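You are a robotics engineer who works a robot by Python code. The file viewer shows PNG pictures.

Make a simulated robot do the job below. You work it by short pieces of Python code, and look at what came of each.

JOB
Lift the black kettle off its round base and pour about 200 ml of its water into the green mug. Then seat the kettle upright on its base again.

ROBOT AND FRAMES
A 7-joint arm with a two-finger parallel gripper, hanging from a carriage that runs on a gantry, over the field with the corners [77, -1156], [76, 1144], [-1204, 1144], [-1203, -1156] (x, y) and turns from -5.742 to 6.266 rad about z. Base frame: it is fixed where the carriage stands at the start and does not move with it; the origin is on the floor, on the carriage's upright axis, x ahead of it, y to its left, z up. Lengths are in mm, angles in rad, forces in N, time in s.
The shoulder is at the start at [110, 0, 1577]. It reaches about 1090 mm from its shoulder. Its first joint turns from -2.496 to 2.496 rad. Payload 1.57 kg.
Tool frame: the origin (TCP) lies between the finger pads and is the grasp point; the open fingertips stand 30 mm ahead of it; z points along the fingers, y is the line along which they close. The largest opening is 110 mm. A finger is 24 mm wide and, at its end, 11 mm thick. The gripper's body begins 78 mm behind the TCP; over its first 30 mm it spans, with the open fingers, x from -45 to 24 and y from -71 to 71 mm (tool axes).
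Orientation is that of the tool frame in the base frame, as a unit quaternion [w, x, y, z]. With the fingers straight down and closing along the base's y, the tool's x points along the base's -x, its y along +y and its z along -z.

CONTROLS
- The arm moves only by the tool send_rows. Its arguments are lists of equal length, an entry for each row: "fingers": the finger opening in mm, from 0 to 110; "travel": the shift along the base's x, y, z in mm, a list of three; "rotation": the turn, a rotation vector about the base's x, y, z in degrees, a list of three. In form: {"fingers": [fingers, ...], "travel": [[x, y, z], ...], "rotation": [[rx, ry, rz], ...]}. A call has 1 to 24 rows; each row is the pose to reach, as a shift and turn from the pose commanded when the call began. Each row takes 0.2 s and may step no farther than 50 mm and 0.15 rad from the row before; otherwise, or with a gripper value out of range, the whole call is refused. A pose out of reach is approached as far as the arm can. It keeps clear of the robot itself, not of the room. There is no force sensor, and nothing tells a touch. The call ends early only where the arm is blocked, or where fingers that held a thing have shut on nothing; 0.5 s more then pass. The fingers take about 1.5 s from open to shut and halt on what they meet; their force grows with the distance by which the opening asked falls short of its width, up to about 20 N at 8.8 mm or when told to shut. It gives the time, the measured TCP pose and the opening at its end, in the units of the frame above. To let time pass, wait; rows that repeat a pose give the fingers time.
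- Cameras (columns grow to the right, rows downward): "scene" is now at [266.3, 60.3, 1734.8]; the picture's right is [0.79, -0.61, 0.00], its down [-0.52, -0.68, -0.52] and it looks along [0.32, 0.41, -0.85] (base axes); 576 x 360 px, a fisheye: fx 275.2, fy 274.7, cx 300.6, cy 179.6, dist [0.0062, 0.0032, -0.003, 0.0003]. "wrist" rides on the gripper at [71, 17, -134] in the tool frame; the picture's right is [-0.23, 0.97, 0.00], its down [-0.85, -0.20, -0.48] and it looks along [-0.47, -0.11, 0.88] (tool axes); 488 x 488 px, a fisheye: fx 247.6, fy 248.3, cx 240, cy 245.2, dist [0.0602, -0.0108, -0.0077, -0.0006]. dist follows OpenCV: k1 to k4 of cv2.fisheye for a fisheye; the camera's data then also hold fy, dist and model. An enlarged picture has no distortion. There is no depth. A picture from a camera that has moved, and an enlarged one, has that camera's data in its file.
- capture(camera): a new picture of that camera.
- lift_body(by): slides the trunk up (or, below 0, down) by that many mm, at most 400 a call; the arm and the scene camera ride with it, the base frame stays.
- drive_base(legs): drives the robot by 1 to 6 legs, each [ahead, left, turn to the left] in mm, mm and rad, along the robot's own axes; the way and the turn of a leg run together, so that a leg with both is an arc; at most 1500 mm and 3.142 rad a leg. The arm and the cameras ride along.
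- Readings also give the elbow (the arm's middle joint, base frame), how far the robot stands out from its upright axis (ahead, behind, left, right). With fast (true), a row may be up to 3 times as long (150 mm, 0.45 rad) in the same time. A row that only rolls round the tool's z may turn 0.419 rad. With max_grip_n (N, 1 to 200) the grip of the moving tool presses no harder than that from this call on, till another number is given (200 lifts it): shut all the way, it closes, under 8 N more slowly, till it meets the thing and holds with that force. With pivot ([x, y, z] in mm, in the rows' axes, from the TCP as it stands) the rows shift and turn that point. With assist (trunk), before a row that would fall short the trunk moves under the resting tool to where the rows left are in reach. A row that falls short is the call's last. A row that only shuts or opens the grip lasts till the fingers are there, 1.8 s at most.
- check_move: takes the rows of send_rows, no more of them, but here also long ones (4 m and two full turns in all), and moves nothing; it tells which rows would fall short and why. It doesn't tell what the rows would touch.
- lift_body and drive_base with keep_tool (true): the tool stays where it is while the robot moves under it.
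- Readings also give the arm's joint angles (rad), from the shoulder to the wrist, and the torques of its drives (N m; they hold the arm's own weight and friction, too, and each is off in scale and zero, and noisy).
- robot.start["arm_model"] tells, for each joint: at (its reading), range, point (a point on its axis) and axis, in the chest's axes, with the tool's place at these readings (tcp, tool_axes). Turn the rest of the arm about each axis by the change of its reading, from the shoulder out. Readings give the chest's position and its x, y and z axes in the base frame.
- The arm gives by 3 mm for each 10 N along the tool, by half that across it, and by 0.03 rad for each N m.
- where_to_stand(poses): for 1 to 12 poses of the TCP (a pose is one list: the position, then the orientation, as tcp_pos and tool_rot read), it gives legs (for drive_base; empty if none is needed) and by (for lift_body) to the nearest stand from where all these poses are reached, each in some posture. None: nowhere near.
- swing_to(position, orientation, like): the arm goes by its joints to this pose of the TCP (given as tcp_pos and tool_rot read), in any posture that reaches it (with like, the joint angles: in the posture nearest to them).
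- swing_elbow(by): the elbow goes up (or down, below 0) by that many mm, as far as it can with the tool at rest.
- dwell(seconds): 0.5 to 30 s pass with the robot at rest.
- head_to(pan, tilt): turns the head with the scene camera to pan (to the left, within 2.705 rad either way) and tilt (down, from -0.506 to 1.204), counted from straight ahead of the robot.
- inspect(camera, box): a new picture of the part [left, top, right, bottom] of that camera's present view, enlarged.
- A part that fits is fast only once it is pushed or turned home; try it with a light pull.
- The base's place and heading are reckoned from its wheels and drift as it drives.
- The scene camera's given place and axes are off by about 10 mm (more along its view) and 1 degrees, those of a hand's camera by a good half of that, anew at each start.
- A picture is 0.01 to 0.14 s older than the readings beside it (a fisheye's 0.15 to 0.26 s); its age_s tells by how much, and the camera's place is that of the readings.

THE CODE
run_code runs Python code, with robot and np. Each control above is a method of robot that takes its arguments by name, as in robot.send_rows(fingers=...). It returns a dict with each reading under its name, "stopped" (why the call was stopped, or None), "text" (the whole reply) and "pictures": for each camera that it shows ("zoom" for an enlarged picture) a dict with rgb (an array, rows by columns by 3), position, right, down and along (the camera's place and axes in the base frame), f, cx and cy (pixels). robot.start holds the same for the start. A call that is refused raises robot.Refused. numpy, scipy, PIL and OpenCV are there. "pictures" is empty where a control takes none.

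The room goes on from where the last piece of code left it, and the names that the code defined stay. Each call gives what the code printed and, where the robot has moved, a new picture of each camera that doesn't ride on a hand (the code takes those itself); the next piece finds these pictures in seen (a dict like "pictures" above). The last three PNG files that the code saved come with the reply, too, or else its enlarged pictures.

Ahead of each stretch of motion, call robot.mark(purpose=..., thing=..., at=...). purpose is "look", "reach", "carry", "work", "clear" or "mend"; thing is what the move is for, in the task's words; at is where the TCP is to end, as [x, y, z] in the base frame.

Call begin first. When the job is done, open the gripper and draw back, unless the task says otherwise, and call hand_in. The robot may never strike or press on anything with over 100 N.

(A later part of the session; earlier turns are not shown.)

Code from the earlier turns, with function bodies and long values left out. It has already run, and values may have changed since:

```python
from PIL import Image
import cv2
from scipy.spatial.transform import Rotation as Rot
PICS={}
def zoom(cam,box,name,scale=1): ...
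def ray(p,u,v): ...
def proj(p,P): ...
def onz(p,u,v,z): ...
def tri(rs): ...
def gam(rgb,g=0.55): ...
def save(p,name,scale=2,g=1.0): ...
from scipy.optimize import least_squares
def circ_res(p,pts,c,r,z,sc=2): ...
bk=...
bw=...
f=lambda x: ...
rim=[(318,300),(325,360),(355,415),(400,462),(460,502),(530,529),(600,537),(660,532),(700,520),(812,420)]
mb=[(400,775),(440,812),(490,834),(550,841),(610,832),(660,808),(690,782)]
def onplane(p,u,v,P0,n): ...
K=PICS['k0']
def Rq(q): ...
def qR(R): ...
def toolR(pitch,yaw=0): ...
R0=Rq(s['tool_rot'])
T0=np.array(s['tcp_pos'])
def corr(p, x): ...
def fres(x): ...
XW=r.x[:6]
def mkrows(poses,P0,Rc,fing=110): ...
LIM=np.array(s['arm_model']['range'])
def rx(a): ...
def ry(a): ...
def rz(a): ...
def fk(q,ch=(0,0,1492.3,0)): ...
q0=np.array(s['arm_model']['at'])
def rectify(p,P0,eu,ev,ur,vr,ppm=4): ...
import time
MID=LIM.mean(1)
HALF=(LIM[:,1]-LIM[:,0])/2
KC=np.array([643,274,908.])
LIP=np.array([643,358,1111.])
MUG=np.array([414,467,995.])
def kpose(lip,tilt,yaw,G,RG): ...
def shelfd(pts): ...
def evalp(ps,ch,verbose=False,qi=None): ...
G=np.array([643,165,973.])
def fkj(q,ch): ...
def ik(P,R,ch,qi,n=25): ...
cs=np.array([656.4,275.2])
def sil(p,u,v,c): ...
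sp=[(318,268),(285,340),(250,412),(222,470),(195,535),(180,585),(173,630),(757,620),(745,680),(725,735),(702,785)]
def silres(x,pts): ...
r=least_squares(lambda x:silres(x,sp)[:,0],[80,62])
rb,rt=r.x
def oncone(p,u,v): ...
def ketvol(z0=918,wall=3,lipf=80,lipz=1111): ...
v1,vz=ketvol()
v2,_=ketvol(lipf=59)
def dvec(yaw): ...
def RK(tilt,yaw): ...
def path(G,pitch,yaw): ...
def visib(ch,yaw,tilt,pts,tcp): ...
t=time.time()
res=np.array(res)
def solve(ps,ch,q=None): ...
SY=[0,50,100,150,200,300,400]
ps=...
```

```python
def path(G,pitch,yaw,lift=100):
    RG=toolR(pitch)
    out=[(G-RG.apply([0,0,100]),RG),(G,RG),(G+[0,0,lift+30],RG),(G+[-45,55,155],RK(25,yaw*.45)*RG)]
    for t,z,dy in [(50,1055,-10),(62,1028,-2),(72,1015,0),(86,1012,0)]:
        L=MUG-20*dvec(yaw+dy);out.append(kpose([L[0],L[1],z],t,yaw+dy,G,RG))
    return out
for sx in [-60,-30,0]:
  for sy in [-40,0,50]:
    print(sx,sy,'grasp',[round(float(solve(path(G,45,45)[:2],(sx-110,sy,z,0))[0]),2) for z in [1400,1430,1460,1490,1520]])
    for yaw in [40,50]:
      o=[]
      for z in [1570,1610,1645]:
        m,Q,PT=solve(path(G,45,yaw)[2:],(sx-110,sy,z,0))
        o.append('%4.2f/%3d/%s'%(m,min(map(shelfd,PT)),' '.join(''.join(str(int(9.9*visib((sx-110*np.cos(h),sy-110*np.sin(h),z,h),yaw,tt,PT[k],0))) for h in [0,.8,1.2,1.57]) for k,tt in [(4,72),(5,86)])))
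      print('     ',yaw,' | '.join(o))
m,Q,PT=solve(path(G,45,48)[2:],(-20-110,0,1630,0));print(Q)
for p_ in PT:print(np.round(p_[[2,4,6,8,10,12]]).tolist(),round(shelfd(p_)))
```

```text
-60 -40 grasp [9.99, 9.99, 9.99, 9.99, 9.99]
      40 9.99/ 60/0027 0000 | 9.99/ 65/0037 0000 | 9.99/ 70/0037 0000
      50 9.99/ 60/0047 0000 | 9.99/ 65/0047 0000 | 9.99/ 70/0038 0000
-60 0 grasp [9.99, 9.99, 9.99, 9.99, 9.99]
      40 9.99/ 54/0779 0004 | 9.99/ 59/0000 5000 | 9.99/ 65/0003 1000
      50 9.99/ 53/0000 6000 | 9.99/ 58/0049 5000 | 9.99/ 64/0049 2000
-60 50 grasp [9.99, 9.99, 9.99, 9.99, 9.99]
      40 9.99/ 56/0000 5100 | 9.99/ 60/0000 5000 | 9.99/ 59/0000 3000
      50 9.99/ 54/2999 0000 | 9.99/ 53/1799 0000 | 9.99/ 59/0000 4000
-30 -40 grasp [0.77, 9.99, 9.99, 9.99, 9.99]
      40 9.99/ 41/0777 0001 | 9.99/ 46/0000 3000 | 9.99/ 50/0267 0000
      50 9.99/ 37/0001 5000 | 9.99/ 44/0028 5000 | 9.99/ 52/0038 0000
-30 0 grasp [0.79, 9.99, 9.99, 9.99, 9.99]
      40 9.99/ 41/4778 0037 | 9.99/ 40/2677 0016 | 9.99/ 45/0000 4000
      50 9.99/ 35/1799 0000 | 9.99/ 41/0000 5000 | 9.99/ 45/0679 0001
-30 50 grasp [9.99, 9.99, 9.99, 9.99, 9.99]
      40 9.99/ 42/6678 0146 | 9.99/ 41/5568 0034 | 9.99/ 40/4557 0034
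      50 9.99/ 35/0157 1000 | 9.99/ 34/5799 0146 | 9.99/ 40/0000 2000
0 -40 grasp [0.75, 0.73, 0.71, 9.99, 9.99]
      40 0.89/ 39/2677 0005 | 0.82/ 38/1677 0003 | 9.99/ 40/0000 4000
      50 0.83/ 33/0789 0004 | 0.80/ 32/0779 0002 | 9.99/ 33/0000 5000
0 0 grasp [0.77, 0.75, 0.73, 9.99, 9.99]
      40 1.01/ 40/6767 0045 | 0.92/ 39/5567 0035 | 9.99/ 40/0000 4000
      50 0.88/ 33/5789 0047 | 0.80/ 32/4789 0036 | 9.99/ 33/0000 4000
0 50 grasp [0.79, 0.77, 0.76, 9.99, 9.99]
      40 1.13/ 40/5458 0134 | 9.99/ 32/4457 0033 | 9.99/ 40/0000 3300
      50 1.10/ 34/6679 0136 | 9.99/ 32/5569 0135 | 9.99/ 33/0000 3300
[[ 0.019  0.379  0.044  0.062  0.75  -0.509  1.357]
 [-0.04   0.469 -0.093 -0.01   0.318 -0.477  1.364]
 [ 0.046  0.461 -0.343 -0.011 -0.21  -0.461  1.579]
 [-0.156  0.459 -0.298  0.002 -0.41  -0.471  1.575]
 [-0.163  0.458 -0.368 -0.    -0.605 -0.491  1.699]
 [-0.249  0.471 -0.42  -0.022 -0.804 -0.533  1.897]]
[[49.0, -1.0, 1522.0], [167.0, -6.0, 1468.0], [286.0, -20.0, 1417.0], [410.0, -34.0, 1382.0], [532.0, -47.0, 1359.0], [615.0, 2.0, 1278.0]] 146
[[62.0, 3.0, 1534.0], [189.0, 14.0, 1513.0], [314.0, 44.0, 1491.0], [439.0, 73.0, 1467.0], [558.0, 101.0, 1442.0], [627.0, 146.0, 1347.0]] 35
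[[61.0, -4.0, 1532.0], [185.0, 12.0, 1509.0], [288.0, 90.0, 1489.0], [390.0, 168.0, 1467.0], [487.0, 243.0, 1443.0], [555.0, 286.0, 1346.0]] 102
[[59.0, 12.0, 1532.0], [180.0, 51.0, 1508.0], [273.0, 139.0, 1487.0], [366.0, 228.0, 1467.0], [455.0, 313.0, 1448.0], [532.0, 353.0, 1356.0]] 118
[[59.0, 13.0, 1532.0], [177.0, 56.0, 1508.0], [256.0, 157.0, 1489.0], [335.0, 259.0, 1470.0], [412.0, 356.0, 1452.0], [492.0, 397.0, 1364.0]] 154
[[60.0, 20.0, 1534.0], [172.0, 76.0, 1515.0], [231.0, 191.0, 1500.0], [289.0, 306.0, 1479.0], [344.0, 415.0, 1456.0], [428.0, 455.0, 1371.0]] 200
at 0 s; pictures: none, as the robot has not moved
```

```python
from scipy.spatial.transform import Slerp
def sm(t):t=np.clip(t,0,1);return t*t*(3-2*t)
def track(ps,ch,q):
    q=np.array(q,float);out=[]
    for P,R in ps:
        for it in range(12):
            p,r,pts,J=fkj(q,ch);e=np.r_[P-p,300*cv2.Rodrigues(R.as_matrix()@r.T)[0].ravel()]
            q=np.clip(q+np.linalg.solve(J.T@J+100*np.diag([1,3,2,4,1,3,1]),J.T@e),LIM[:,0],LIM[:,1])
        out.append((q,np.linalg.norm(e),shelfd(pts),pts))
    return out
RG=toolR(45)
for sx,sy,z in [(20,-10,1492),(10,-10,1492),(30,-10,1492),(25,-25,1492)]:
    m,Q,PT=solve(path(G,45,50)[:2],(sx-110,sy,z,0));print(sx,sy,m,Q[1],[round(float(solve([(G+d,RG)],(sx-110,sy,z,0))[0]),2) for d in np.array([[10,0,0],[20,0,0],[30,0,0],[0,0,-40]])])
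    m,Q,PT=solve(path(G,45,50)[4:],(sx-110,sy,1620,0));print('   ',m,[[round(visib((sx-110*np.cos(h),sy-110*np.sin(h),1620,h),50,tt,PT[k],0),2) for h in [1,1.3,1.57]] for k,tt in [(2,72),(3,86)]])
P1=np.array([675,80,1050.]);sl=Slerp([0,1],Rot.concatenate([R0,RG]));n=18
print((RG*R0.inv()).magnitude())
ps1=[]
for i in range(1,n+1):
    t=i/n;a=0.5*t+0.5*sm(t)
    P=T0+(P1-T0)*[sm((t-.25)/.75),sm(t),sm((t-.3)/.7)]+np.array([0,-35,0])*np.sin(np.pi*t)
    ps1.append((P,sl(a)))
for (q,e,sd,pts),(P,R) in zip(track(ps1,(0,-1.4,1492.3,0),q0),ps1):print(np.round(P),q,round(e,1),round(sd),np.round(P+R.apply([71,17,-134])))
print(robot.check_move(**mkrows(ps1,T0,R0))['text'])
```

```text
20 -10 0.6900525584580773 [ 0.409  0.413 -0.213 -0.013  0.681 -0.431  1.347] [0.65, 9.99, 9.99, 9.99]
    0.8042946932026741 [[np.float64(0.67), np.float64(0.75), np.float64(0.87)], [np.float64(0.07), np.float64(0.38), np.float64(0.47)]]
10 -10 0.7000836493049373 [ 0.245  0.419 -0.109 -0.012  0.744 -0.443  1.307] [9.99, 9.99, 9.99, 9.99]
    0.7709459997094202 [[np.float64(0.67), np.float64(0.75), np.float64(0.93)], [np.float64(0.0), np.float64(0.44), np.float64(0.53)]]
30 -10 0.6800602932313843 [ 0.526  0.407 -0.285 -0.015  0.633 -0.422  1.374] [0.63, 0.65, 9.99, 0.62]
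    0.910188379377642 [[np.float64(0.2), np.float64(0.44), np.float64(0.62)], [np.float64(0.0), np.float64(0.0), np.float64(0.0)]]
25 -25 0.6772077403642344 [ 0.451  0.408 -0.254 -0.011  0.653 -0.422  1.382] [0.63, 0.67, 9.99, 0.64]
    0.7754382147534408 [[np.float64(0.67), np.float64(0.75), np.float64(0.88)], [np.float64(0.0), np.float64(0.38), np.float64(0.5)]]
1.7177715174584016
[ 779.  100. 1001.] [-0.141  0.463  0.001  0.029  0.023 -0.506  0.185] 5.4 59 [ 712.  117. 1136.]
[ 779.   93. 1001.] [-0.12   0.499  0.002 -0.031  0.05  -0.469  0.214] 11.3 82 [ 716.  111. 1138.]
[ 779.   87. 1001.] [-0.071  0.449 -0.011  0.054  0.08  -0.541  0.275] 36.8 96 [ 722.  105. 1141.]
[ 779.   80. 1001.] [-0.073  0.491  0.006 -0.016  0.117 -0.497  0.303] 31.8 96 [ 728.   98. 1143.]
[ 779.   74. 1001.] [-0.048  0.485  0.01  -0.005  0.156 -0.516  0.358] 54.9 63 [ 734.   91. 1145.]
[ 776.   69. 1001.] [-0.017  0.516  0.006 -0.061  0.192 -0.481  0.405] 41.8 118 [ 738.   84. 1148.]
[ 770.   64. 1003.] [ 0.005  0.401  0.019  0.133  0.247 -0.63   0.553] 34.5 104 [ 740.   77. 1152.]
[ 762.   61. 1006.] [ 0.027  0.517  0.016 -0.066  0.284 -0.494  0.509] 30.8 143 [ 739.   70. 1157.]
[ 752.   58. 1010.] [ 0.037  0.369  0.041  0.181  0.383 -0.672  0.755] 19.8 143 [ 737.   63. 1162.]
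[ 741.   56. 1016.] [ 0.087  0.474  0.022 -0.001  0.42  -0.549  0.711] 9.0 173 [ 732.   56. 1168.]
[ 730.   56. 1021.] [ 0.098  0.513  0.033 -0.071  0.474 -0.507  0.717] 0.0 163 [ 727.   49. 1174.]
[ 718.   56. 1027.] [ 0.101  0.551  0.048 -0.139  0.521 -0.466  0.707] 0.0 169 [ 721.   44. 1179.]
[ 707.   58. 1033.] [ 0.101  0.577  0.066 -0.188  0.565 -0.438  0.706] 0.0 177 [ 714.   39. 1184.]
[ 697.   61. 1038.] [ 0.099  0.597  0.086 -0.227  0.605 -0.415  0.706] 0.0 185 [ 707.   36. 1188.]
[ 688.   64. 1043.] [ 0.096  0.612  0.105 -0.259  0.641 -0.397  0.708] 0.0 193 [ 701.   33. 1192.]
[ 681.   69. 1047.] [ 0.091  0.624  0.123 -0.284  0.674 -0.381  0.71 ] 0.0 199 [ 696.   33. 1194.]
[ 677.   74. 1049.] [ 0.079  0.632  0.144 -0.297  0.697 -0.369  0.715] 12.6 204 [ 693.   33. 1195.]
[ 675.   80. 1050.] [ 0.05   0.636  0.175 -0.297  0.702 -0.362  0.727] 35.3 206 [ 692.   35. 1195.]
would fall short: row 1, 2, 3, 4, 5, 6, 7, 8, 9, 10, 11 (row 1: the arm can't take that pose from this posture; short by 5.0 mm and 0.052 rad; another posture of the arm reaches the last pose; with assist the robot looks for a place from which the rows are in reach)
at 0 s; pictures: scene
```

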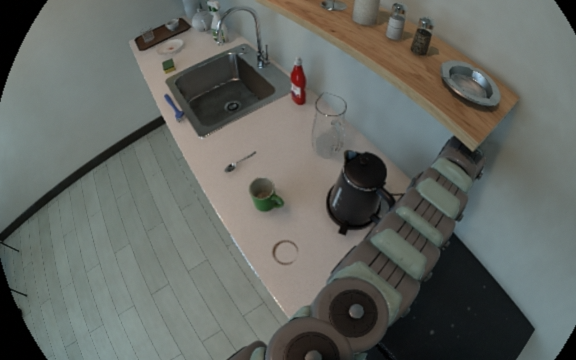

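```python
ch0=(0,-1.4,1492.3,0)
for P1 in [np.array([660,75,1055.]),np.array([670,75,1050.])]:
    print('new stand',solve([(P1,RG)],(25-110,-25,1492,0))[:2])
    q1,e=ik(P1,RG,ch0,[.4,.45,-.3,-.05,.6,-.4,1.3],60);print(q1,e)
    qs,e=ik(T0,R0,ch0,q0,1)
    ps1=[];n=16
    for i in range(1,n+1):
        t=i/n;a=0.5*t+0.5*sm(t)
        P=T0+(P1-T0)*[a,a,a]+np.array([0,-30,0])*np.sin(np.pi*a)
        ps1.append((P,sl(a)))
    for (q,e,sd,pts),(P,R) in zip(track(ps1,ch0,q0),ps1):print(np.round(P),q,round(e,1),round(sd),np.round(P+R.apply([71,17,-134])),np.round(pts[8]))
    print(robot.check_move(**mkrows(ps1,T0,R0))['text'])
```

```text
new stand (np.float64(0.7090371753467879), array([[ 0.65 ,  0.457, -0.301, -0.011,  0.678, -0.483,  1.401]]))
[ 1.218  0.493 -0.635 -0.086  0.742 -0.419  1.359] 0.2339369476235387
[ 775.  101. 1003.] [-0.143  0.474  0.001  0.011  0.027 -0.495  0.193] 0.4 69 [ 708.  119. 1139.] [ 574.   65. 1343.]
[ 769.   96. 1005.] [-0.147  0.485  0.02  -0.005  0.064 -0.493  0.225] 0.0 65 [ 708.  114. 1144.] [ 577.   56. 1351.]
[ 763.   89. 1008.] [-0.15   0.499  0.041 -0.027  0.106 -0.487  0.26 ] 0.0 63 [ 707.  107. 1149.] [ 581.   45. 1361.]
[ 755.   82. 1012.] [-0.148  0.511  0.062 -0.045  0.149 -0.486  0.301] 0.0 68 [ 707.  100. 1155.] [ 583.   33. 1369.]
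[ 747.   75. 1015.] [-0.146  0.522  0.085 -0.063  0.194 -0.485  0.344] 0.0 76 [ 706.   91. 1162.] [ 585.   18. 1377.]
[ 738.   69. 1019.] [-0.144  0.533  0.11  -0.081  0.239 -0.483  0.39 ] 0.0 88 [ 706.   82. 1168.] [ 585.    3. 1384.]
[ 729.   64. 1024.] [-0.143  0.545  0.137 -0.102  0.281 -0.479  0.437] 0.0 102 [ 705.   73. 1174.] [ 585.  -12. 1391.]
[ 720.   61. 1028.] [-0.144  0.557  0.165 -0.125  0.32  -0.473  0.483] 0.0 117 [ 704.   65. 1180.] [ 583.  -26. 1398.]
[ 710.   59. 1032.] [-0.146  0.57   0.194 -0.149  0.355 -0.465  0.528] 0.0 132 [ 702.   58. 1184.] [ 579.  -41. 1404.]
[ 701.   59. 1036.] [-0.149  0.584  0.223 -0.175  0.384 -0.454  0.572] 0.0 146 [ 700.   51. 1189.] [ 575.  -54. 1410.]
[ 692.   61. 1040.] [-0.151  0.597  0.253 -0.201  0.408 -0.44   0.612] 0.0 160 [ 696.   46. 1192.] [ 570.  -67. 1416.]
[ 684.   63. 1044.] [-0.151  0.61   0.281 -0.227  0.428 -0.425  0.649] 0.0 173 [ 693.   41. 1195.] [ 564.  -78. 1420.]
[ 677.   67. 1047.] [-0.15   0.623  0.308 -0.251  0.442 -0.409  0.681] 0.0 186 [ 689.   38. 1197.] [ 557.  -89. 1424.]
[ 670.   70. 1050.] [-0.146  0.634  0.331 -0.274  0.454 -0.393  0.708] 0.0 197 [ 684.   35. 1198.] [ 551.  -99. 1427.]
[ 664.   73. 1053.] [-0.141  0.644  0.352 -0.293  0.462 -0.378  0.729] 0.0 207 [ 680.   32. 1199.] [ 545. -108. 1429.]
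[ 660.   75. 1055.] [-0.164  0.646  0.391 -0.297  0.444 -0.37   0.752] 12.8 216 [ 677.   30. 1200.] [ 538. -115. 1425.]
every row is in reach
new stand (np.float64(0.7176905055325039), array([[ 0.522,  0.46 , -0.219, -0.012,  0.706, -0.489,  1.363]]))
[ 1.152  0.489 -0.594 -0.083  0.729 -0.421  1.35 ] 0.17368033921012693
[ 775.  101. 1002.] [-0.143  0.474  0.001  0.011  0.027 -0.494  0.193] 0.7 69 [ 708.  119. 1138.] [ 574.   65. 1343.]
[ 770.   96. 1005.] [-0.122  0.475  0.003  0.012  0.061 -0.504  0.236] 0.5 70 [ 708.  114. 1143.] [ 576.   54. 1344.]
[ 764.   89. 1008.] [-0.112  0.479  0.016  0.008  0.104 -0.512  0.281] 0.0 72 [ 709.  107. 1148.] [ 578.   42. 1348.]
[ 757.   82. 1011.] [-0.125  0.495  0.047 -0.019  0.153 -0.504  0.317] 0.0 74 [ 709.  100. 1154.] [ 582.   31. 1359.]
[ 750.   75. 1014.] [-0.125  0.507  0.071 -0.038  0.201 -0.501  0.361] 0.0 82 [ 709.   91. 1160.] [ 584.   17. 1367.]
[ 742.   69. 1018.] [-0.125  0.519  0.096 -0.058  0.248 -0.498  0.408] 0.0 92 [ 709.   82. 1166.] [ 584.    2. 1374.]
[ 733.   64. 1021.] [-0.125  0.53   0.122 -0.08   0.294 -0.494  0.456] 0.0 105 [ 709.   73. 1172.] [ 584.  -13. 1381.]
[ 725.   61. 1025.] [-0.127  0.543  0.15  -0.103  0.336 -0.487  0.503] 0.0 119 [ 709.   65. 1177.] [ 583.  -27. 1388.]
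[ 716.   59. 1029.] [-0.131  0.556  0.179 -0.128  0.374 -0.478  0.548] 0.0 132 [ 708.   58. 1182.] [ 580.  -40. 1395.]
[ 708.   59. 1033.] [-0.136  0.569  0.208 -0.154  0.407 -0.467  0.591] 0.0 146 [ 706.   51. 1185.] [ 577.  -53. 1401.]
[ 700.   61. 1037.] [-0.14   0.583  0.237 -0.181  0.435 -0.453  0.63 ] 0.0 159 [ 704.   46. 1188.] [ 572.  -65. 1406.]
[ 692.   63. 1040.] [-0.144  0.596  0.265 -0.207  0.458 -0.438  0.665] 0.0 171 [ 701.   41. 1191.] [ 567.  -75. 1411.]
[ 685.   67. 1043.] [-0.146  0.608  0.291 -0.232  0.477 -0.423  0.696] 0.0 182 [ 697.   38. 1192.] [ 561.  -85. 1415.]
[ 679.   70. 1046.] [-0.145  0.619  0.314 -0.254  0.491 -0.407  0.721] 0.0 192 [ 694.   35. 1194.] [ 555.  -94. 1418.]
[ 674.   73. 1048.] [-0.144  0.629  0.335 -0.273  0.502 -0.393  0.741] 0.0 201 [ 690.   32. 1194.] [ 549. -102. 1420.]
[ 670.   75. 1050.] [-0.141  0.636  0.351 -0.289  0.51  -0.381  0.756] 0.0 208 [ 687.   30. 1195.] [ 545. -108. 1421.]
every row is in reach
at 0 s; pictures: scene
```

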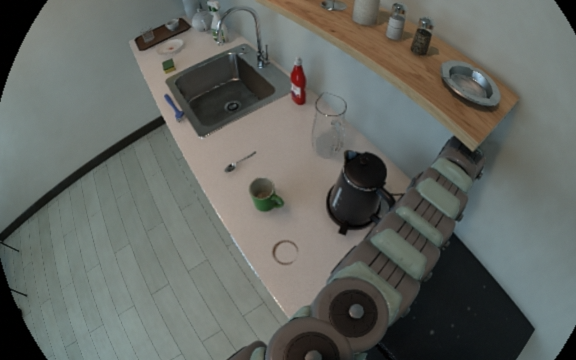

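```python
P1=np.array([668,75,1050.]);ps1=[];n=16
for i in range(1,n+1):
    t=i/n;a=0.5*t+0.5*sm(t)
    P=T0+(P1-T0)*a+np.array([0,-45,0])*np.sin(np.pi*a**0.75)
    ps1.append((P,sl(a)))
print([(round(e,1),round(sd)) for q,e,sd,pts in track(ps1,ch0,q0)])
rows=mkrows(ps1,T0,R0,fing=[110]*4+[100,90,80]+[70]*9)
c=robot.check_move(**rows);print(c['text'])
if 'every row' in c['text']:
    robot.mark(purpose='reach',thing='black kettle',at=list(map(float,P1)))
    last=robot.send_rows(**rows);print(last['text']);CP,CR=ps1[-1]
    PICS['w1']=robot.capture(camera='wrist')['pictures']['wrist'];save(PICS['w1'],'w1',2,0.7)
    p=zoom('scene',[315,145,465,295],'k1',2);save(p,'k1',2,0.6)
```

```text
[(np.float64(0.0), 74), (np.float64(0.0), 79), (np.float64(0.0), 86), (np.float64(0.0), 96), (np.float64(0.0), 110), (np.float64(0.0), 124), (np.float64(0.0), 140), (np.float64(0.0), 156), (np.float64(0.0), 172), (np.float64(0.0), 187), (np.float64(0.0), 200), (np.float64(0.0), 211), (np.float64(0.0), 219), (np.float64(0.0), 225), (np.float64(20.9), 225), (np.float64(75.3), 226)]
every row is in reach
time_s: 3.7
tcp_pos: [667.4, 74.4, 1049.8]
tool_rot: [-0.269, 0.653, 0.654, 0.272]
gripper_width: 70.0
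joint angles: [-0.456, 0.613, 0.56, -0.206, 0.396, -0.452, 0.794]
joint torques: [0.93, 14.94, -0.93, -0.14, 0.84, -0.5, -0.18]
elbow: [525.7, -78.5, 1406.3]
joints allow a turn about the tool's z of: [2.269, -3.84]
trunk travel left (down, up): [-430.0, 165.0]
robot x, y, heading: [-5.5, -0.7, 0.002]
stands out: [734.0, 140.0, 147.0, 189.0]
chest position: [-0.2, -1.4, 1492.5]
chest axes: [[1.0, 0.0, 0.0], [0.0, 1.0, 0.0], [0.0, 0.0, 1.0]]
head pan, tilt: [0.916, 1.023]
k1 {'position': array([ 266.3,   60.3, 1735.1]), 'right': array([ 0.793, -0.609,  0.   ]), 'down': array([-0.52 , -0.677, -0.52 ]), 'along': array([ 0.317,  0.413, -0.854]), 'f': 852.3, 'cx': -45.1, 'cy': 130.9, 'age_s': 0.182} (576, 576, 3)
at 4 s; pictures: scene, w1.png, k1.png
```

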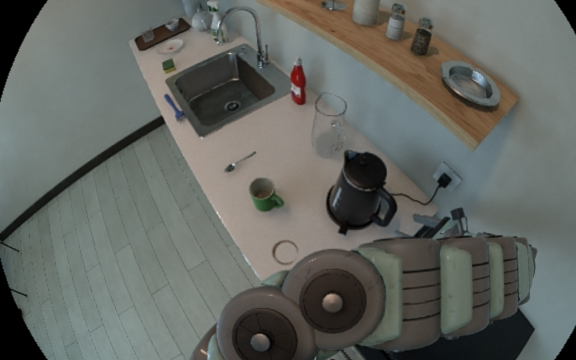

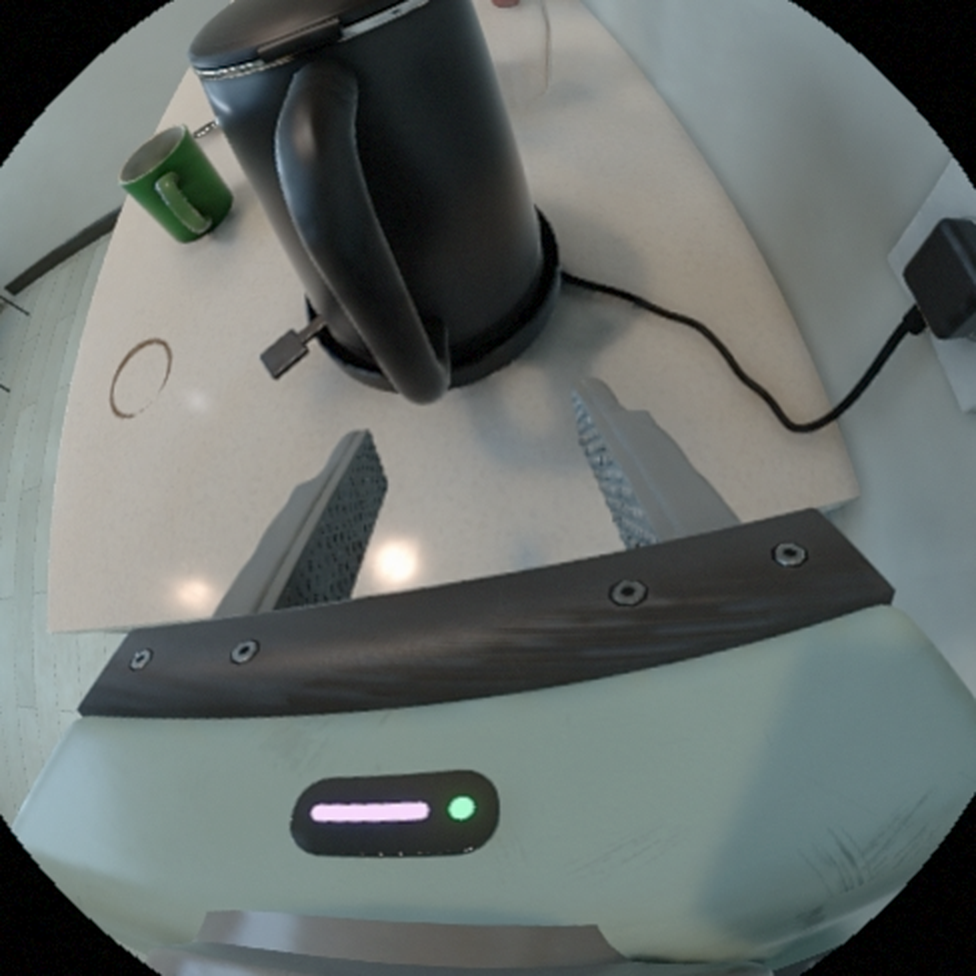

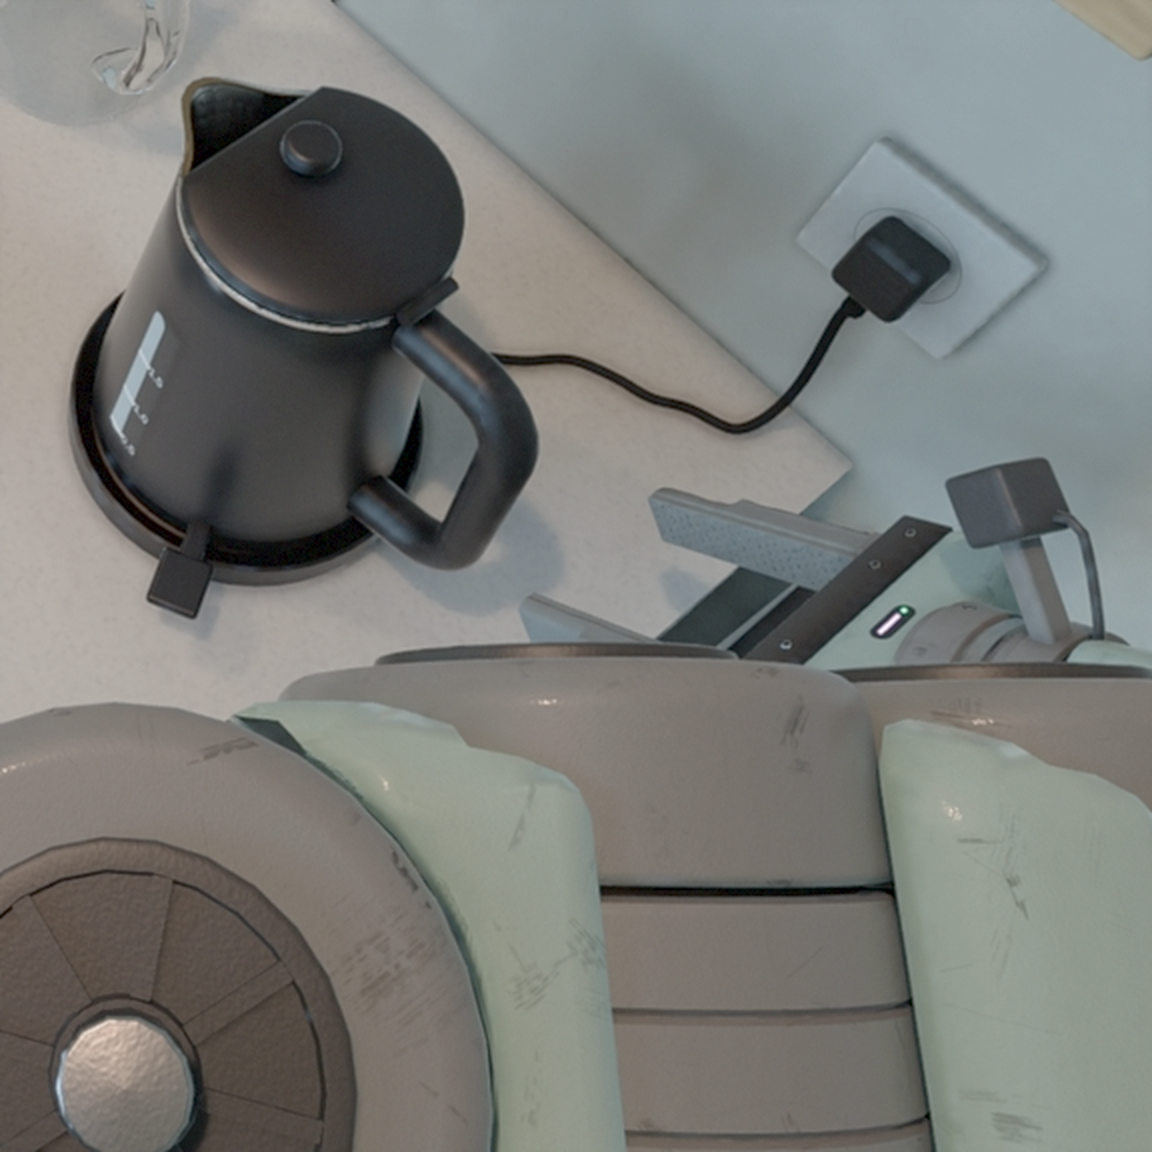

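```python
ST1=last
p=zoom('wrist',[80,0,310,230],'wk1',2);save(p,'wk1',2,0.55)
p=zoom('wrist',[45,45,135,135],'wm1',2);save(p,'wm1',2,0.7)
p=zoom('scene',[390,180,470,260],'h1',2);save(p,'h1',2,0.6)
```

```text
wk1 {'position': array([ 685.4,   29.2, 1193.4]), 'right': array([ 0.974, -0.163, -0.157]), 'down': array([-0.2  , -0.944, -0.264]), 'along': array([-0.105,  0.288, -0.952]), 'f': 190.5, 'cx': 408.4, 'cy': 408.4, 'age_s': 0.236} (488, 488, 3)
wm1 {'position': array([ 685.4,   29.2, 1193.4]), 'right': array([ 0.974, -0.163, -0.157]), 'down': array([-0.2  , -0.944, -0.264]), 'along': array([-0.105,  0.288, -0.952]), 'f': 576.4, 'cx': 758.6, 'cy': 774.1, 'age_s': 0.236} (488, 488, 3)
h1 {'position': array([ 266.3,   60.3, 1735.1]), 'right': array([ 0.793, -0.609,  0.   ]), 'down': array([-0.52 , -0.677, -0.52 ]), 'along': array([ 0.317,  0.413, -0.854]), 'f': 1465.1, 'cx': -492.8, 'cy': 32.9, 'age_s': 0.182} (576, 576, 3)
at 4 s; pictures: wk1.png, wm1.png, h1.png
```

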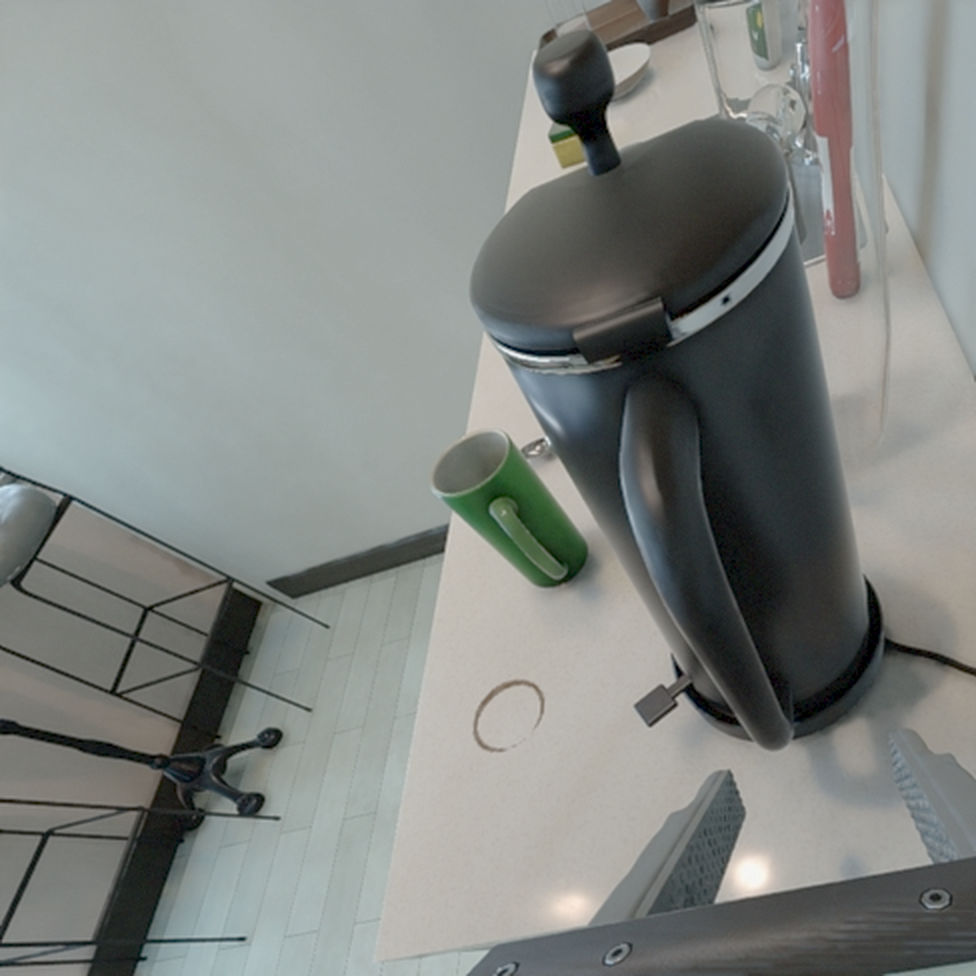

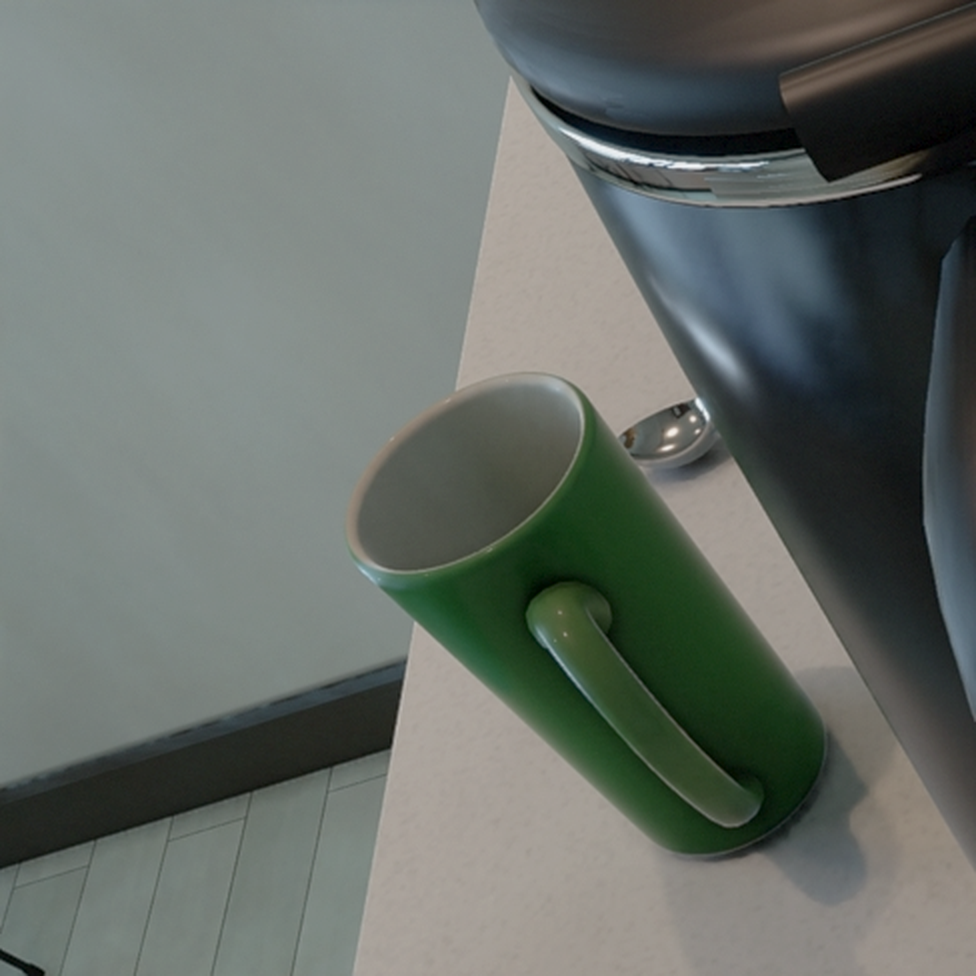

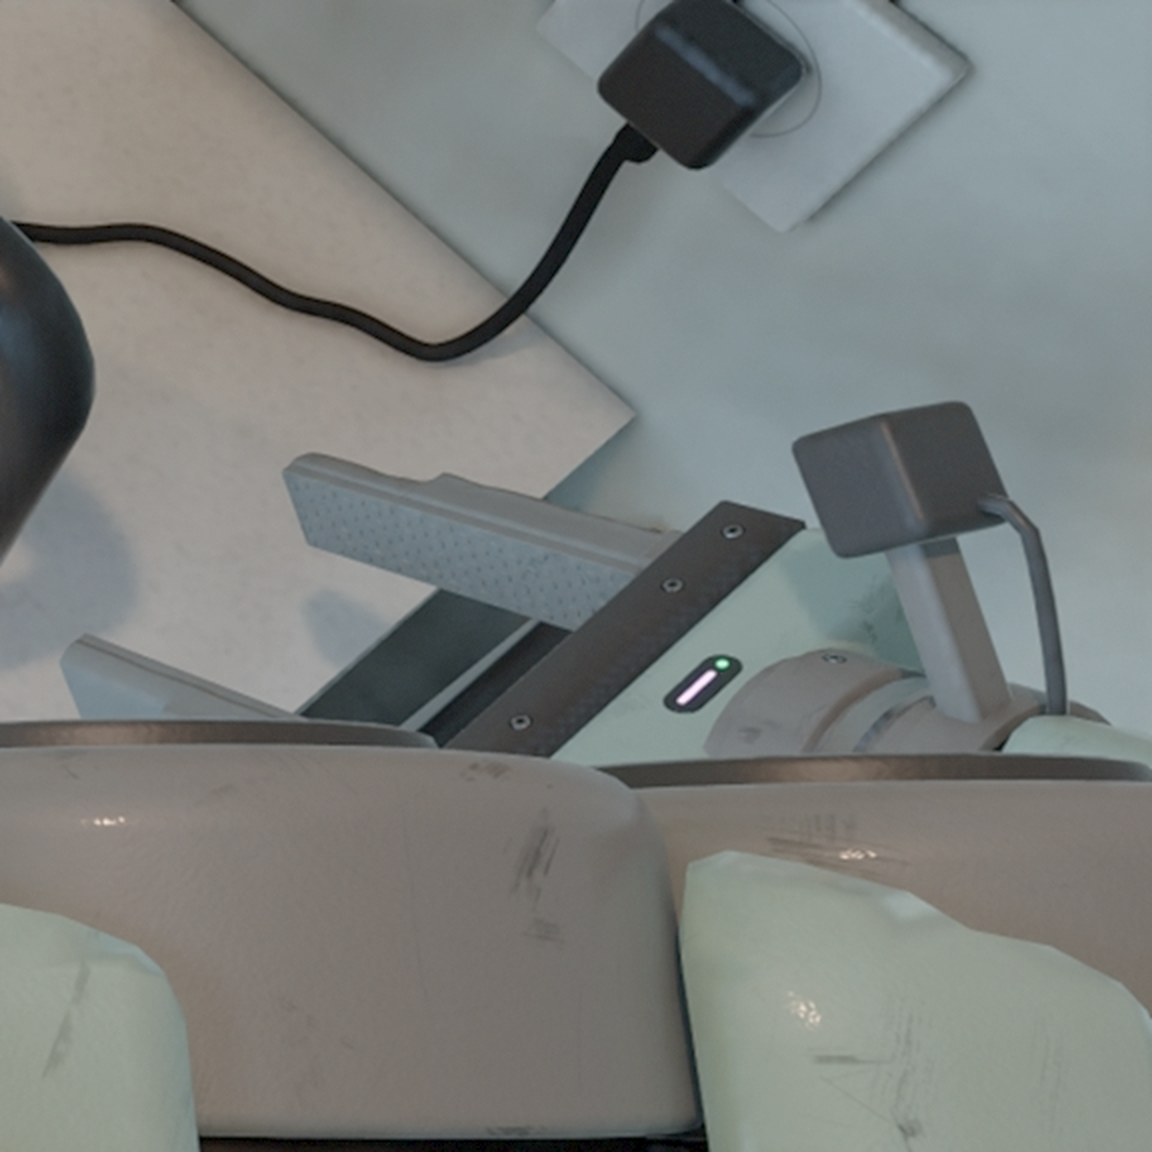

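```python
R1=Rq(ST1['tool_rot']);T1=np.array(ST1['tcp_pos'])
def px(uv,sc=2):return (np.array(uv,float)+.5)/sc-.5
def wcorr(p,x): # world-frame nudge about the camera
    q=dict(p);q['position']=p['position']+x[:3];Rr=Rot.from_rotvec(x[3:6])
    for k in ['right','down','along']:q[k]=Rr.apply(p[k])
    return q
def pres(p,uv,P,sig,sc=2):
    o,d=ray(p,*px(uv,sc));return np.cross(P-o,d)/sig
def cres(p,pts,c,sig,sc=2):
    out=[]
    for uv in pts:
        o,d=ray(p,*px(uv,sc));P=o+d*(c[2]-o[2])/d[2];v=P[:2]-c[:2];nn=np.linalg.norm(v);v/=nn
        n=np.cross(d,[-v[1],v[0],0]);n/=np.linalg.norm(n);out.append((nn-c[3])*abs(n[:2]@v)/sig)
    return np.array(out)
class V:
    def __init__(s,**k):
        s.k={};x=[]
        for a,b in k.items():s.k[a]=slice(len(x),len(x)+len(b));x+=list(b)
        s.x=np.array(x,float)
    def __call__(s,x):return {a:x[b] for a,b in s.k.items()}
vv=V(XW=XW,XS=[0]*6,N0=[0]*6,N1=[0]*6,w=[11.5],zc=[902],base=[643,274,920,93],mr=[414,467,995,40],mb=[39],st=[390,230,35],scr=[24,-85,55,25],led=[24,0,-110],cc=[890,55],sw=[550,230,935]*4,hg=[630,212,1115,658,212,1115],rim=[1108,62])
mr0=[(520,290),(420,309),(343,372),(302,470),(315,540),(375,607),(480,638),(595,610),(672,545),(704,460),(684,378),(617,313)]
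mr1=[(530,374),(470,388),(410,425),(365,478),(349,525),(362,560),(400,573),(450,563),(510,532),(560,483),(583,430),(575,390)]
def ba(x,show=False):
    d=vv(x);Sx=lambda n:corr(PICS[n],d['XS']);W0=lambda n:wcorr(corr(PICS[n],d['XW']),d['N0']);W1=lambda n:wcorr(corr(PICS[n],d['XW']),d['N1'])
    c1=corr(PICS['w1'],d['XW'])['position']
    tl=lambda v:c1+d['N1'][:3]+Rot.from_rotvec(d['N1'][3:]).apply(T1+R1.apply(v)-c1)
    w=d['w'][0];zc=d['zc'][0];sx,sz,a,b=d['scr'];h1=Sx('h1');w1=W1('w1');k0=Sx('k0');wk=W1('wk1');wm=W1('wm1');m0=Sx('m0');wz=W0('wz0');w0=W0('w0')
    r=dict(f=fres(np.r_[d['XW'],w])/1.0,ps=np.r_[d['XS'][:3]/[10,10,15],d['XS'][3:]/.017],n=np.r_[d['N0'][:3]/.7,d['N0'][3:]/.003,d['N1'][:3]/.7,d['N1'][3:]/.003])
    r['tips']=np.r_[pres(h1,(282,472),tl([w,35,30]),.6),pres(h1,(307,543),tl([-w,35,30]),.6),pres(h1,(87,634),tl([w,-35,30]),.6),pres(w1,(571,391),tl([w,35,30]),.6),pres(w1,(368,431),tl([w,-35,30]),.6),pres(w1,(387,484),tl([-w,-35,30]),.6)]
    r['scr']=np.concatenate([pres(h1,uv,tl([sx,y,sz]),.4) for uv,y in [((732,530),a),((671,585),b),((519,721),-b)]]+[pres(w1,uv,tl([sx,y,sz]),.3) for uv,y in [((789,553),a),((628,592),b),((244,651),-b),((140,659),-a)]]+[pres(h1,(722,663),tl(d['led']),.4),pres(w1,(461,808),tl(d['led']),.3)])
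    C=np.r_[d['cc'],zc]
    r['cc']=np.r_[pres(h1,(637,415),C,1),pres(w1,(859,497),C,1),(onz(wz,235,438.5,zc)[0]-C[0])/1.5,(onz(w0,220,290,zc)[1]-C[1])/1.5]
    r['base']=np.r_[cres(k0,bk,d['base'],1),cres(wz,bw,d['base'],1),cres(wk,[(865,575),(880,605),(882,640),(870,675),(845,700),(810,719),(672,660)],d['base'],1.5)]
    r['rim']=np.r_[cres(k0,rim,np.r_[d['base'][:2],d['rim']],1),cres(wk,[(500,352),(530,370),(570,374),(615,368),(680,340),(730,307),(770,270),(792,232)],np.r_[d['base'][:2],d['rim']],.7)]
    r['mug']=np.r_[cres(m0,mr0,d['mr'],.6),cres(wm,mr1,d['mr'],.6),cres(m0,mb,np.r_[d['mr'][:2],zc+2,d['mb']],1),cres(wm,[(680,853),(720,856),(770,834),(810,790),(827,740)],np.r_[d['mr'][:2],zc+2,d['mb']],1)]
    st=np.r_[d['st'][:2],zc,d['st'][2]]
    r['st']=np.r_[cres(Sx('z0'),[(163,429),(137,443),(131,465),(142,488),(165,497),(190,487),(200,460),(190,438)],st,1.5,1),cres(wk,[(520,682),(490,697),(475,725),(482,745),(500,750),(530,735),(543,707),(537,688)],st,1.5)]
    r['sw']=np.concatenate([np.r_[pres(k0,u1,P,1.5),pres(wk,u2,P,1.5)] for u1,u2,P in zip([(297,922),(383,955),(352,1040),(264,1010)],[(663,684),(676,701),(650,724),(635,707)],d['sw'].reshape(4,3))])
    r['hg']=np.concatenate([np.r_[pres(k0,u1,P,1),pres(wk,u2,P,1)] for u1,u2,P in zip([(722,513),(810,453)],[(581,345),(666,320)],d['hg'].reshape(2,3))])
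    if show:
        for k,v in r.items():print(k,'rms %.2f max %.2f'%(np.sqrt(np.mean(v**2)),np.abs(v).max()))
    return np.concatenate(list(r.values()))
r=least_squares(ba,vv.x,x_scale='jac');ba(r.x,True);D1=vv(r.x)
for k,v in D1.items():print(k,v)
XW=D1['XW'];XS=D1['XS']
xk=D1['base'][0]
a=rectify(corr(PICS['k1'],XS),[xk,0,0],[0,1,0],[0,0,1],(100,240),(890,1150))
b=rectify(wcorr(corr(PICS['wk1'],XW),D1['N1']),[0,0,D1['base'][2]],[1,0,0],[0,1,0],(520,780),(90,350))
Image.fromarray(np.hstack([a,b])).save('rect.png')
```

```text
f rms 1.56 max 3.64
ps rms 0.78 max 1.53
n rms 0.85 max 2.04
tips rms 2.69 max 7.68
scr rms 1.04 max 2.75
cc rms 0.94 max 1.83
base rms 0.76 max 1.79
rim rms 0.42 max 0.83
mug rms 0.52 max 1.25
st rms 0.23 max 0.54
sw rms 0.16 max 0.31
hg rms 0.07 max 0.14
XW [ 1.579  6.318  9.769  0.009  0.003 -0.005]
XS [ 4.01  15.283 11.905  0.007 -0.006 -0.008]
N0 [ 0.268  0.438 -0.08  -0.     0.001 -0.002]
N1 [-0.253 -0.386  0.142 -0.004  0.006  0.004]
w [11.321]
zc [906.139]
base [643.958 268.361 929.171  90.226]
mr [ 419.486  453.232 1002.002   38.329]
mb [37.089]
st [373.514 272.448  36.887]
scr [ 18.192 -82.91   47.808  26.011]
led [  19.555    7.056 -107.752]
cc [884.21   59.624]
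sw [553.795 231.615 943.952 565.178 210.385 946.911 542.702 197.415 945.469 529.773 217.533 943.921]
hg [ 629.442  206.717 1121.813  657.024  205.838 1121.289]
rim [1115.094   60.212]
at 4 s; pictures: rect.png
```

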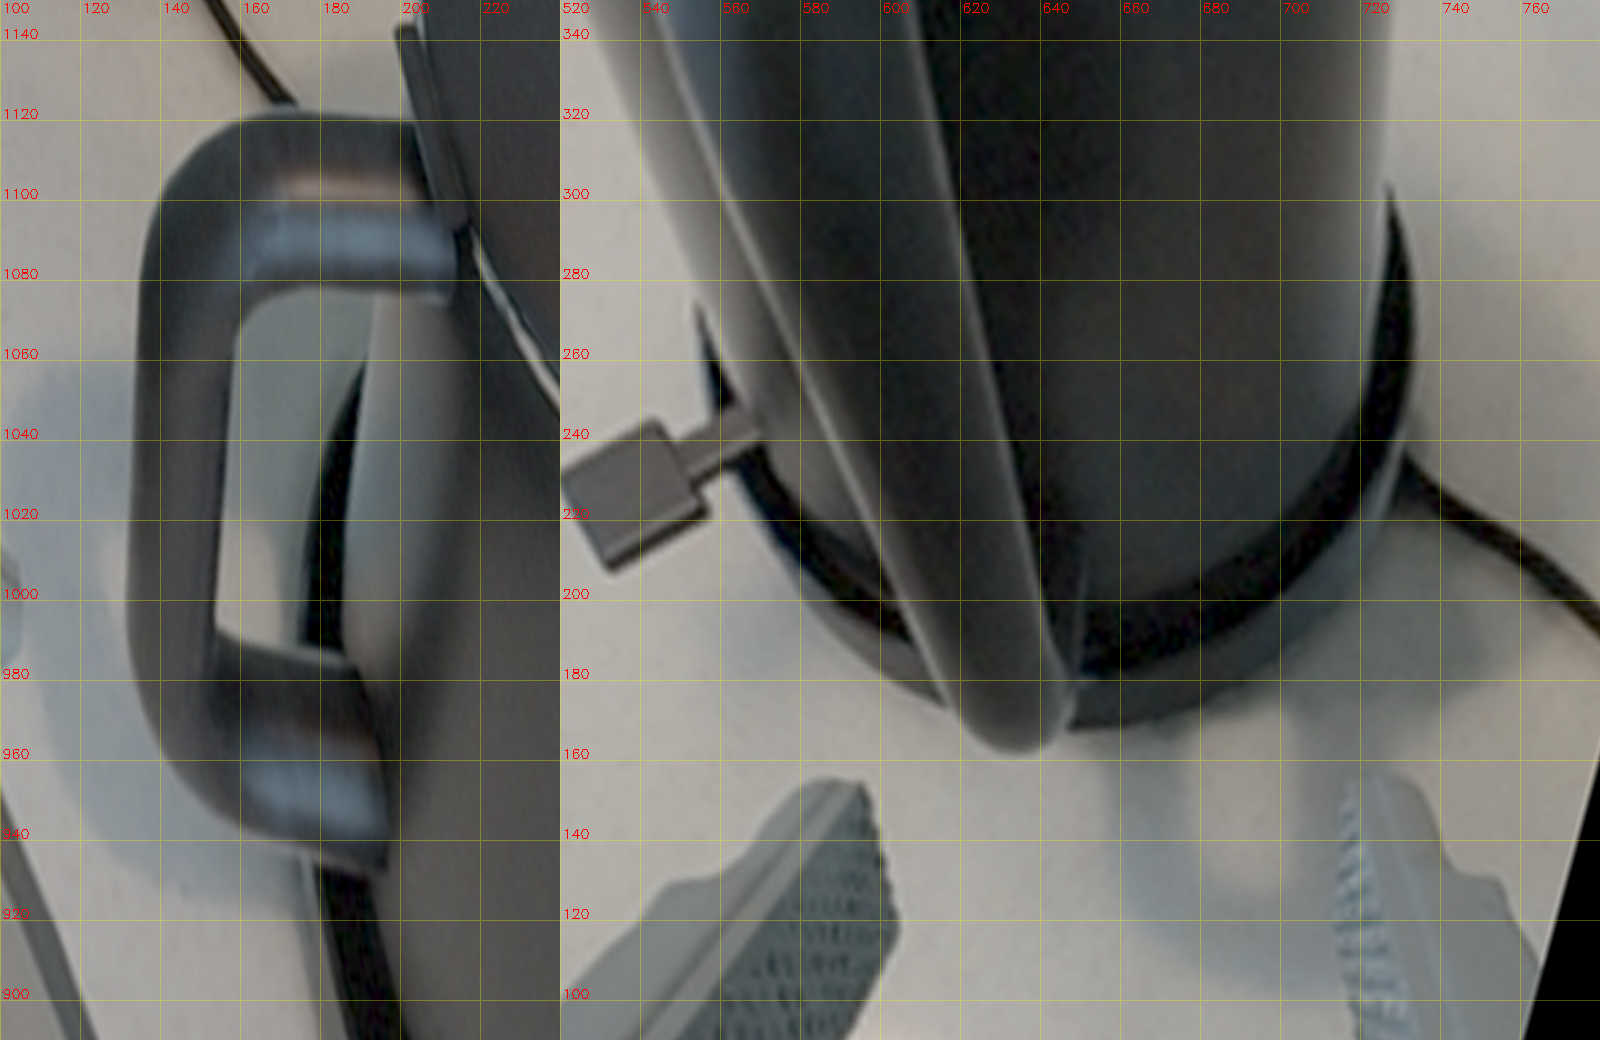

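```python
for nm,X,obs in [('h1',XS,[((282,472),[12,35,30]),((307,543),[-12,35,30]),((87,634),[12,-35,30])]),('w1',XW,[((571,391),[12,35,30]),((368,431),[12,-35,30]),((387,484),[-12,-35,30])])]:
    for uv,P in obs: print(nm,uv,proj(corr(PICS[nm],X),T1+R1.apply(P))*2+.5)
p=zoom('wrist',[270,170,390,290],'f2',2); save(p,'f2',2,0.8)
p=zoom('wrist',[100,200,220,320],'f3',2); save(p,'f3',2,0.7)
p=zoom('scene',[398,208,438,248],'h2',2);save(p,'h2',2,0.7)
```

```text
h1 (282, 472) [[281.117 460.84 ]]
h1 (307, 543) [[309.11 537.32]]
h1 (87, 634) [[ 90.709 619.928]]
w1 (571, 391) [[562.799 376.25 ]]
w1 (368, 431) [[360.571 421.414]]
w1 (387, 484) [[381.588 482.083]]
f2 {'position': array([ 685.4,   29.2, 1193.4]), 'right': array([ 0.974, -0.163, -0.157]), 'down': array([-0.2  , -0.944, -0.264]), 'along': array([-0.105,  0.288, -0.952]), 'f': 849.3, 'cx': -103.7, 'cy': 305.2, 'age_s': 0.236} (488, 488, 3)
f3 {'position': array([ 685.4,   29.2, 1193.4]), 'right': array([ 0.974, -0.163, -0.157]), 'down': array([-0.2  , -0.944, -0.264]), 'along': array([-0.105,  0.288, -0.952]), 'f': 873.2, 'cx': 558.5, 'cy': 183.3, 'age_s': 0.236} (488, 488, 3)
h2 {'position': array([ 266.3,   60.3, 1735.1]), 'right': array([ 0.793, -0.609,  0.   ]), 'down': array([-0.52 , -0.677, -0.52 ]), 'along': array([ 0.317,  0.413, -0.854]), 'f': 2148.8, 'cx': -708.6, 'cy': -127.0, 'age_s': 0.182} (576, 576, 3)
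at 4 s; pictures: f2.png, f3.png, h2.png
```

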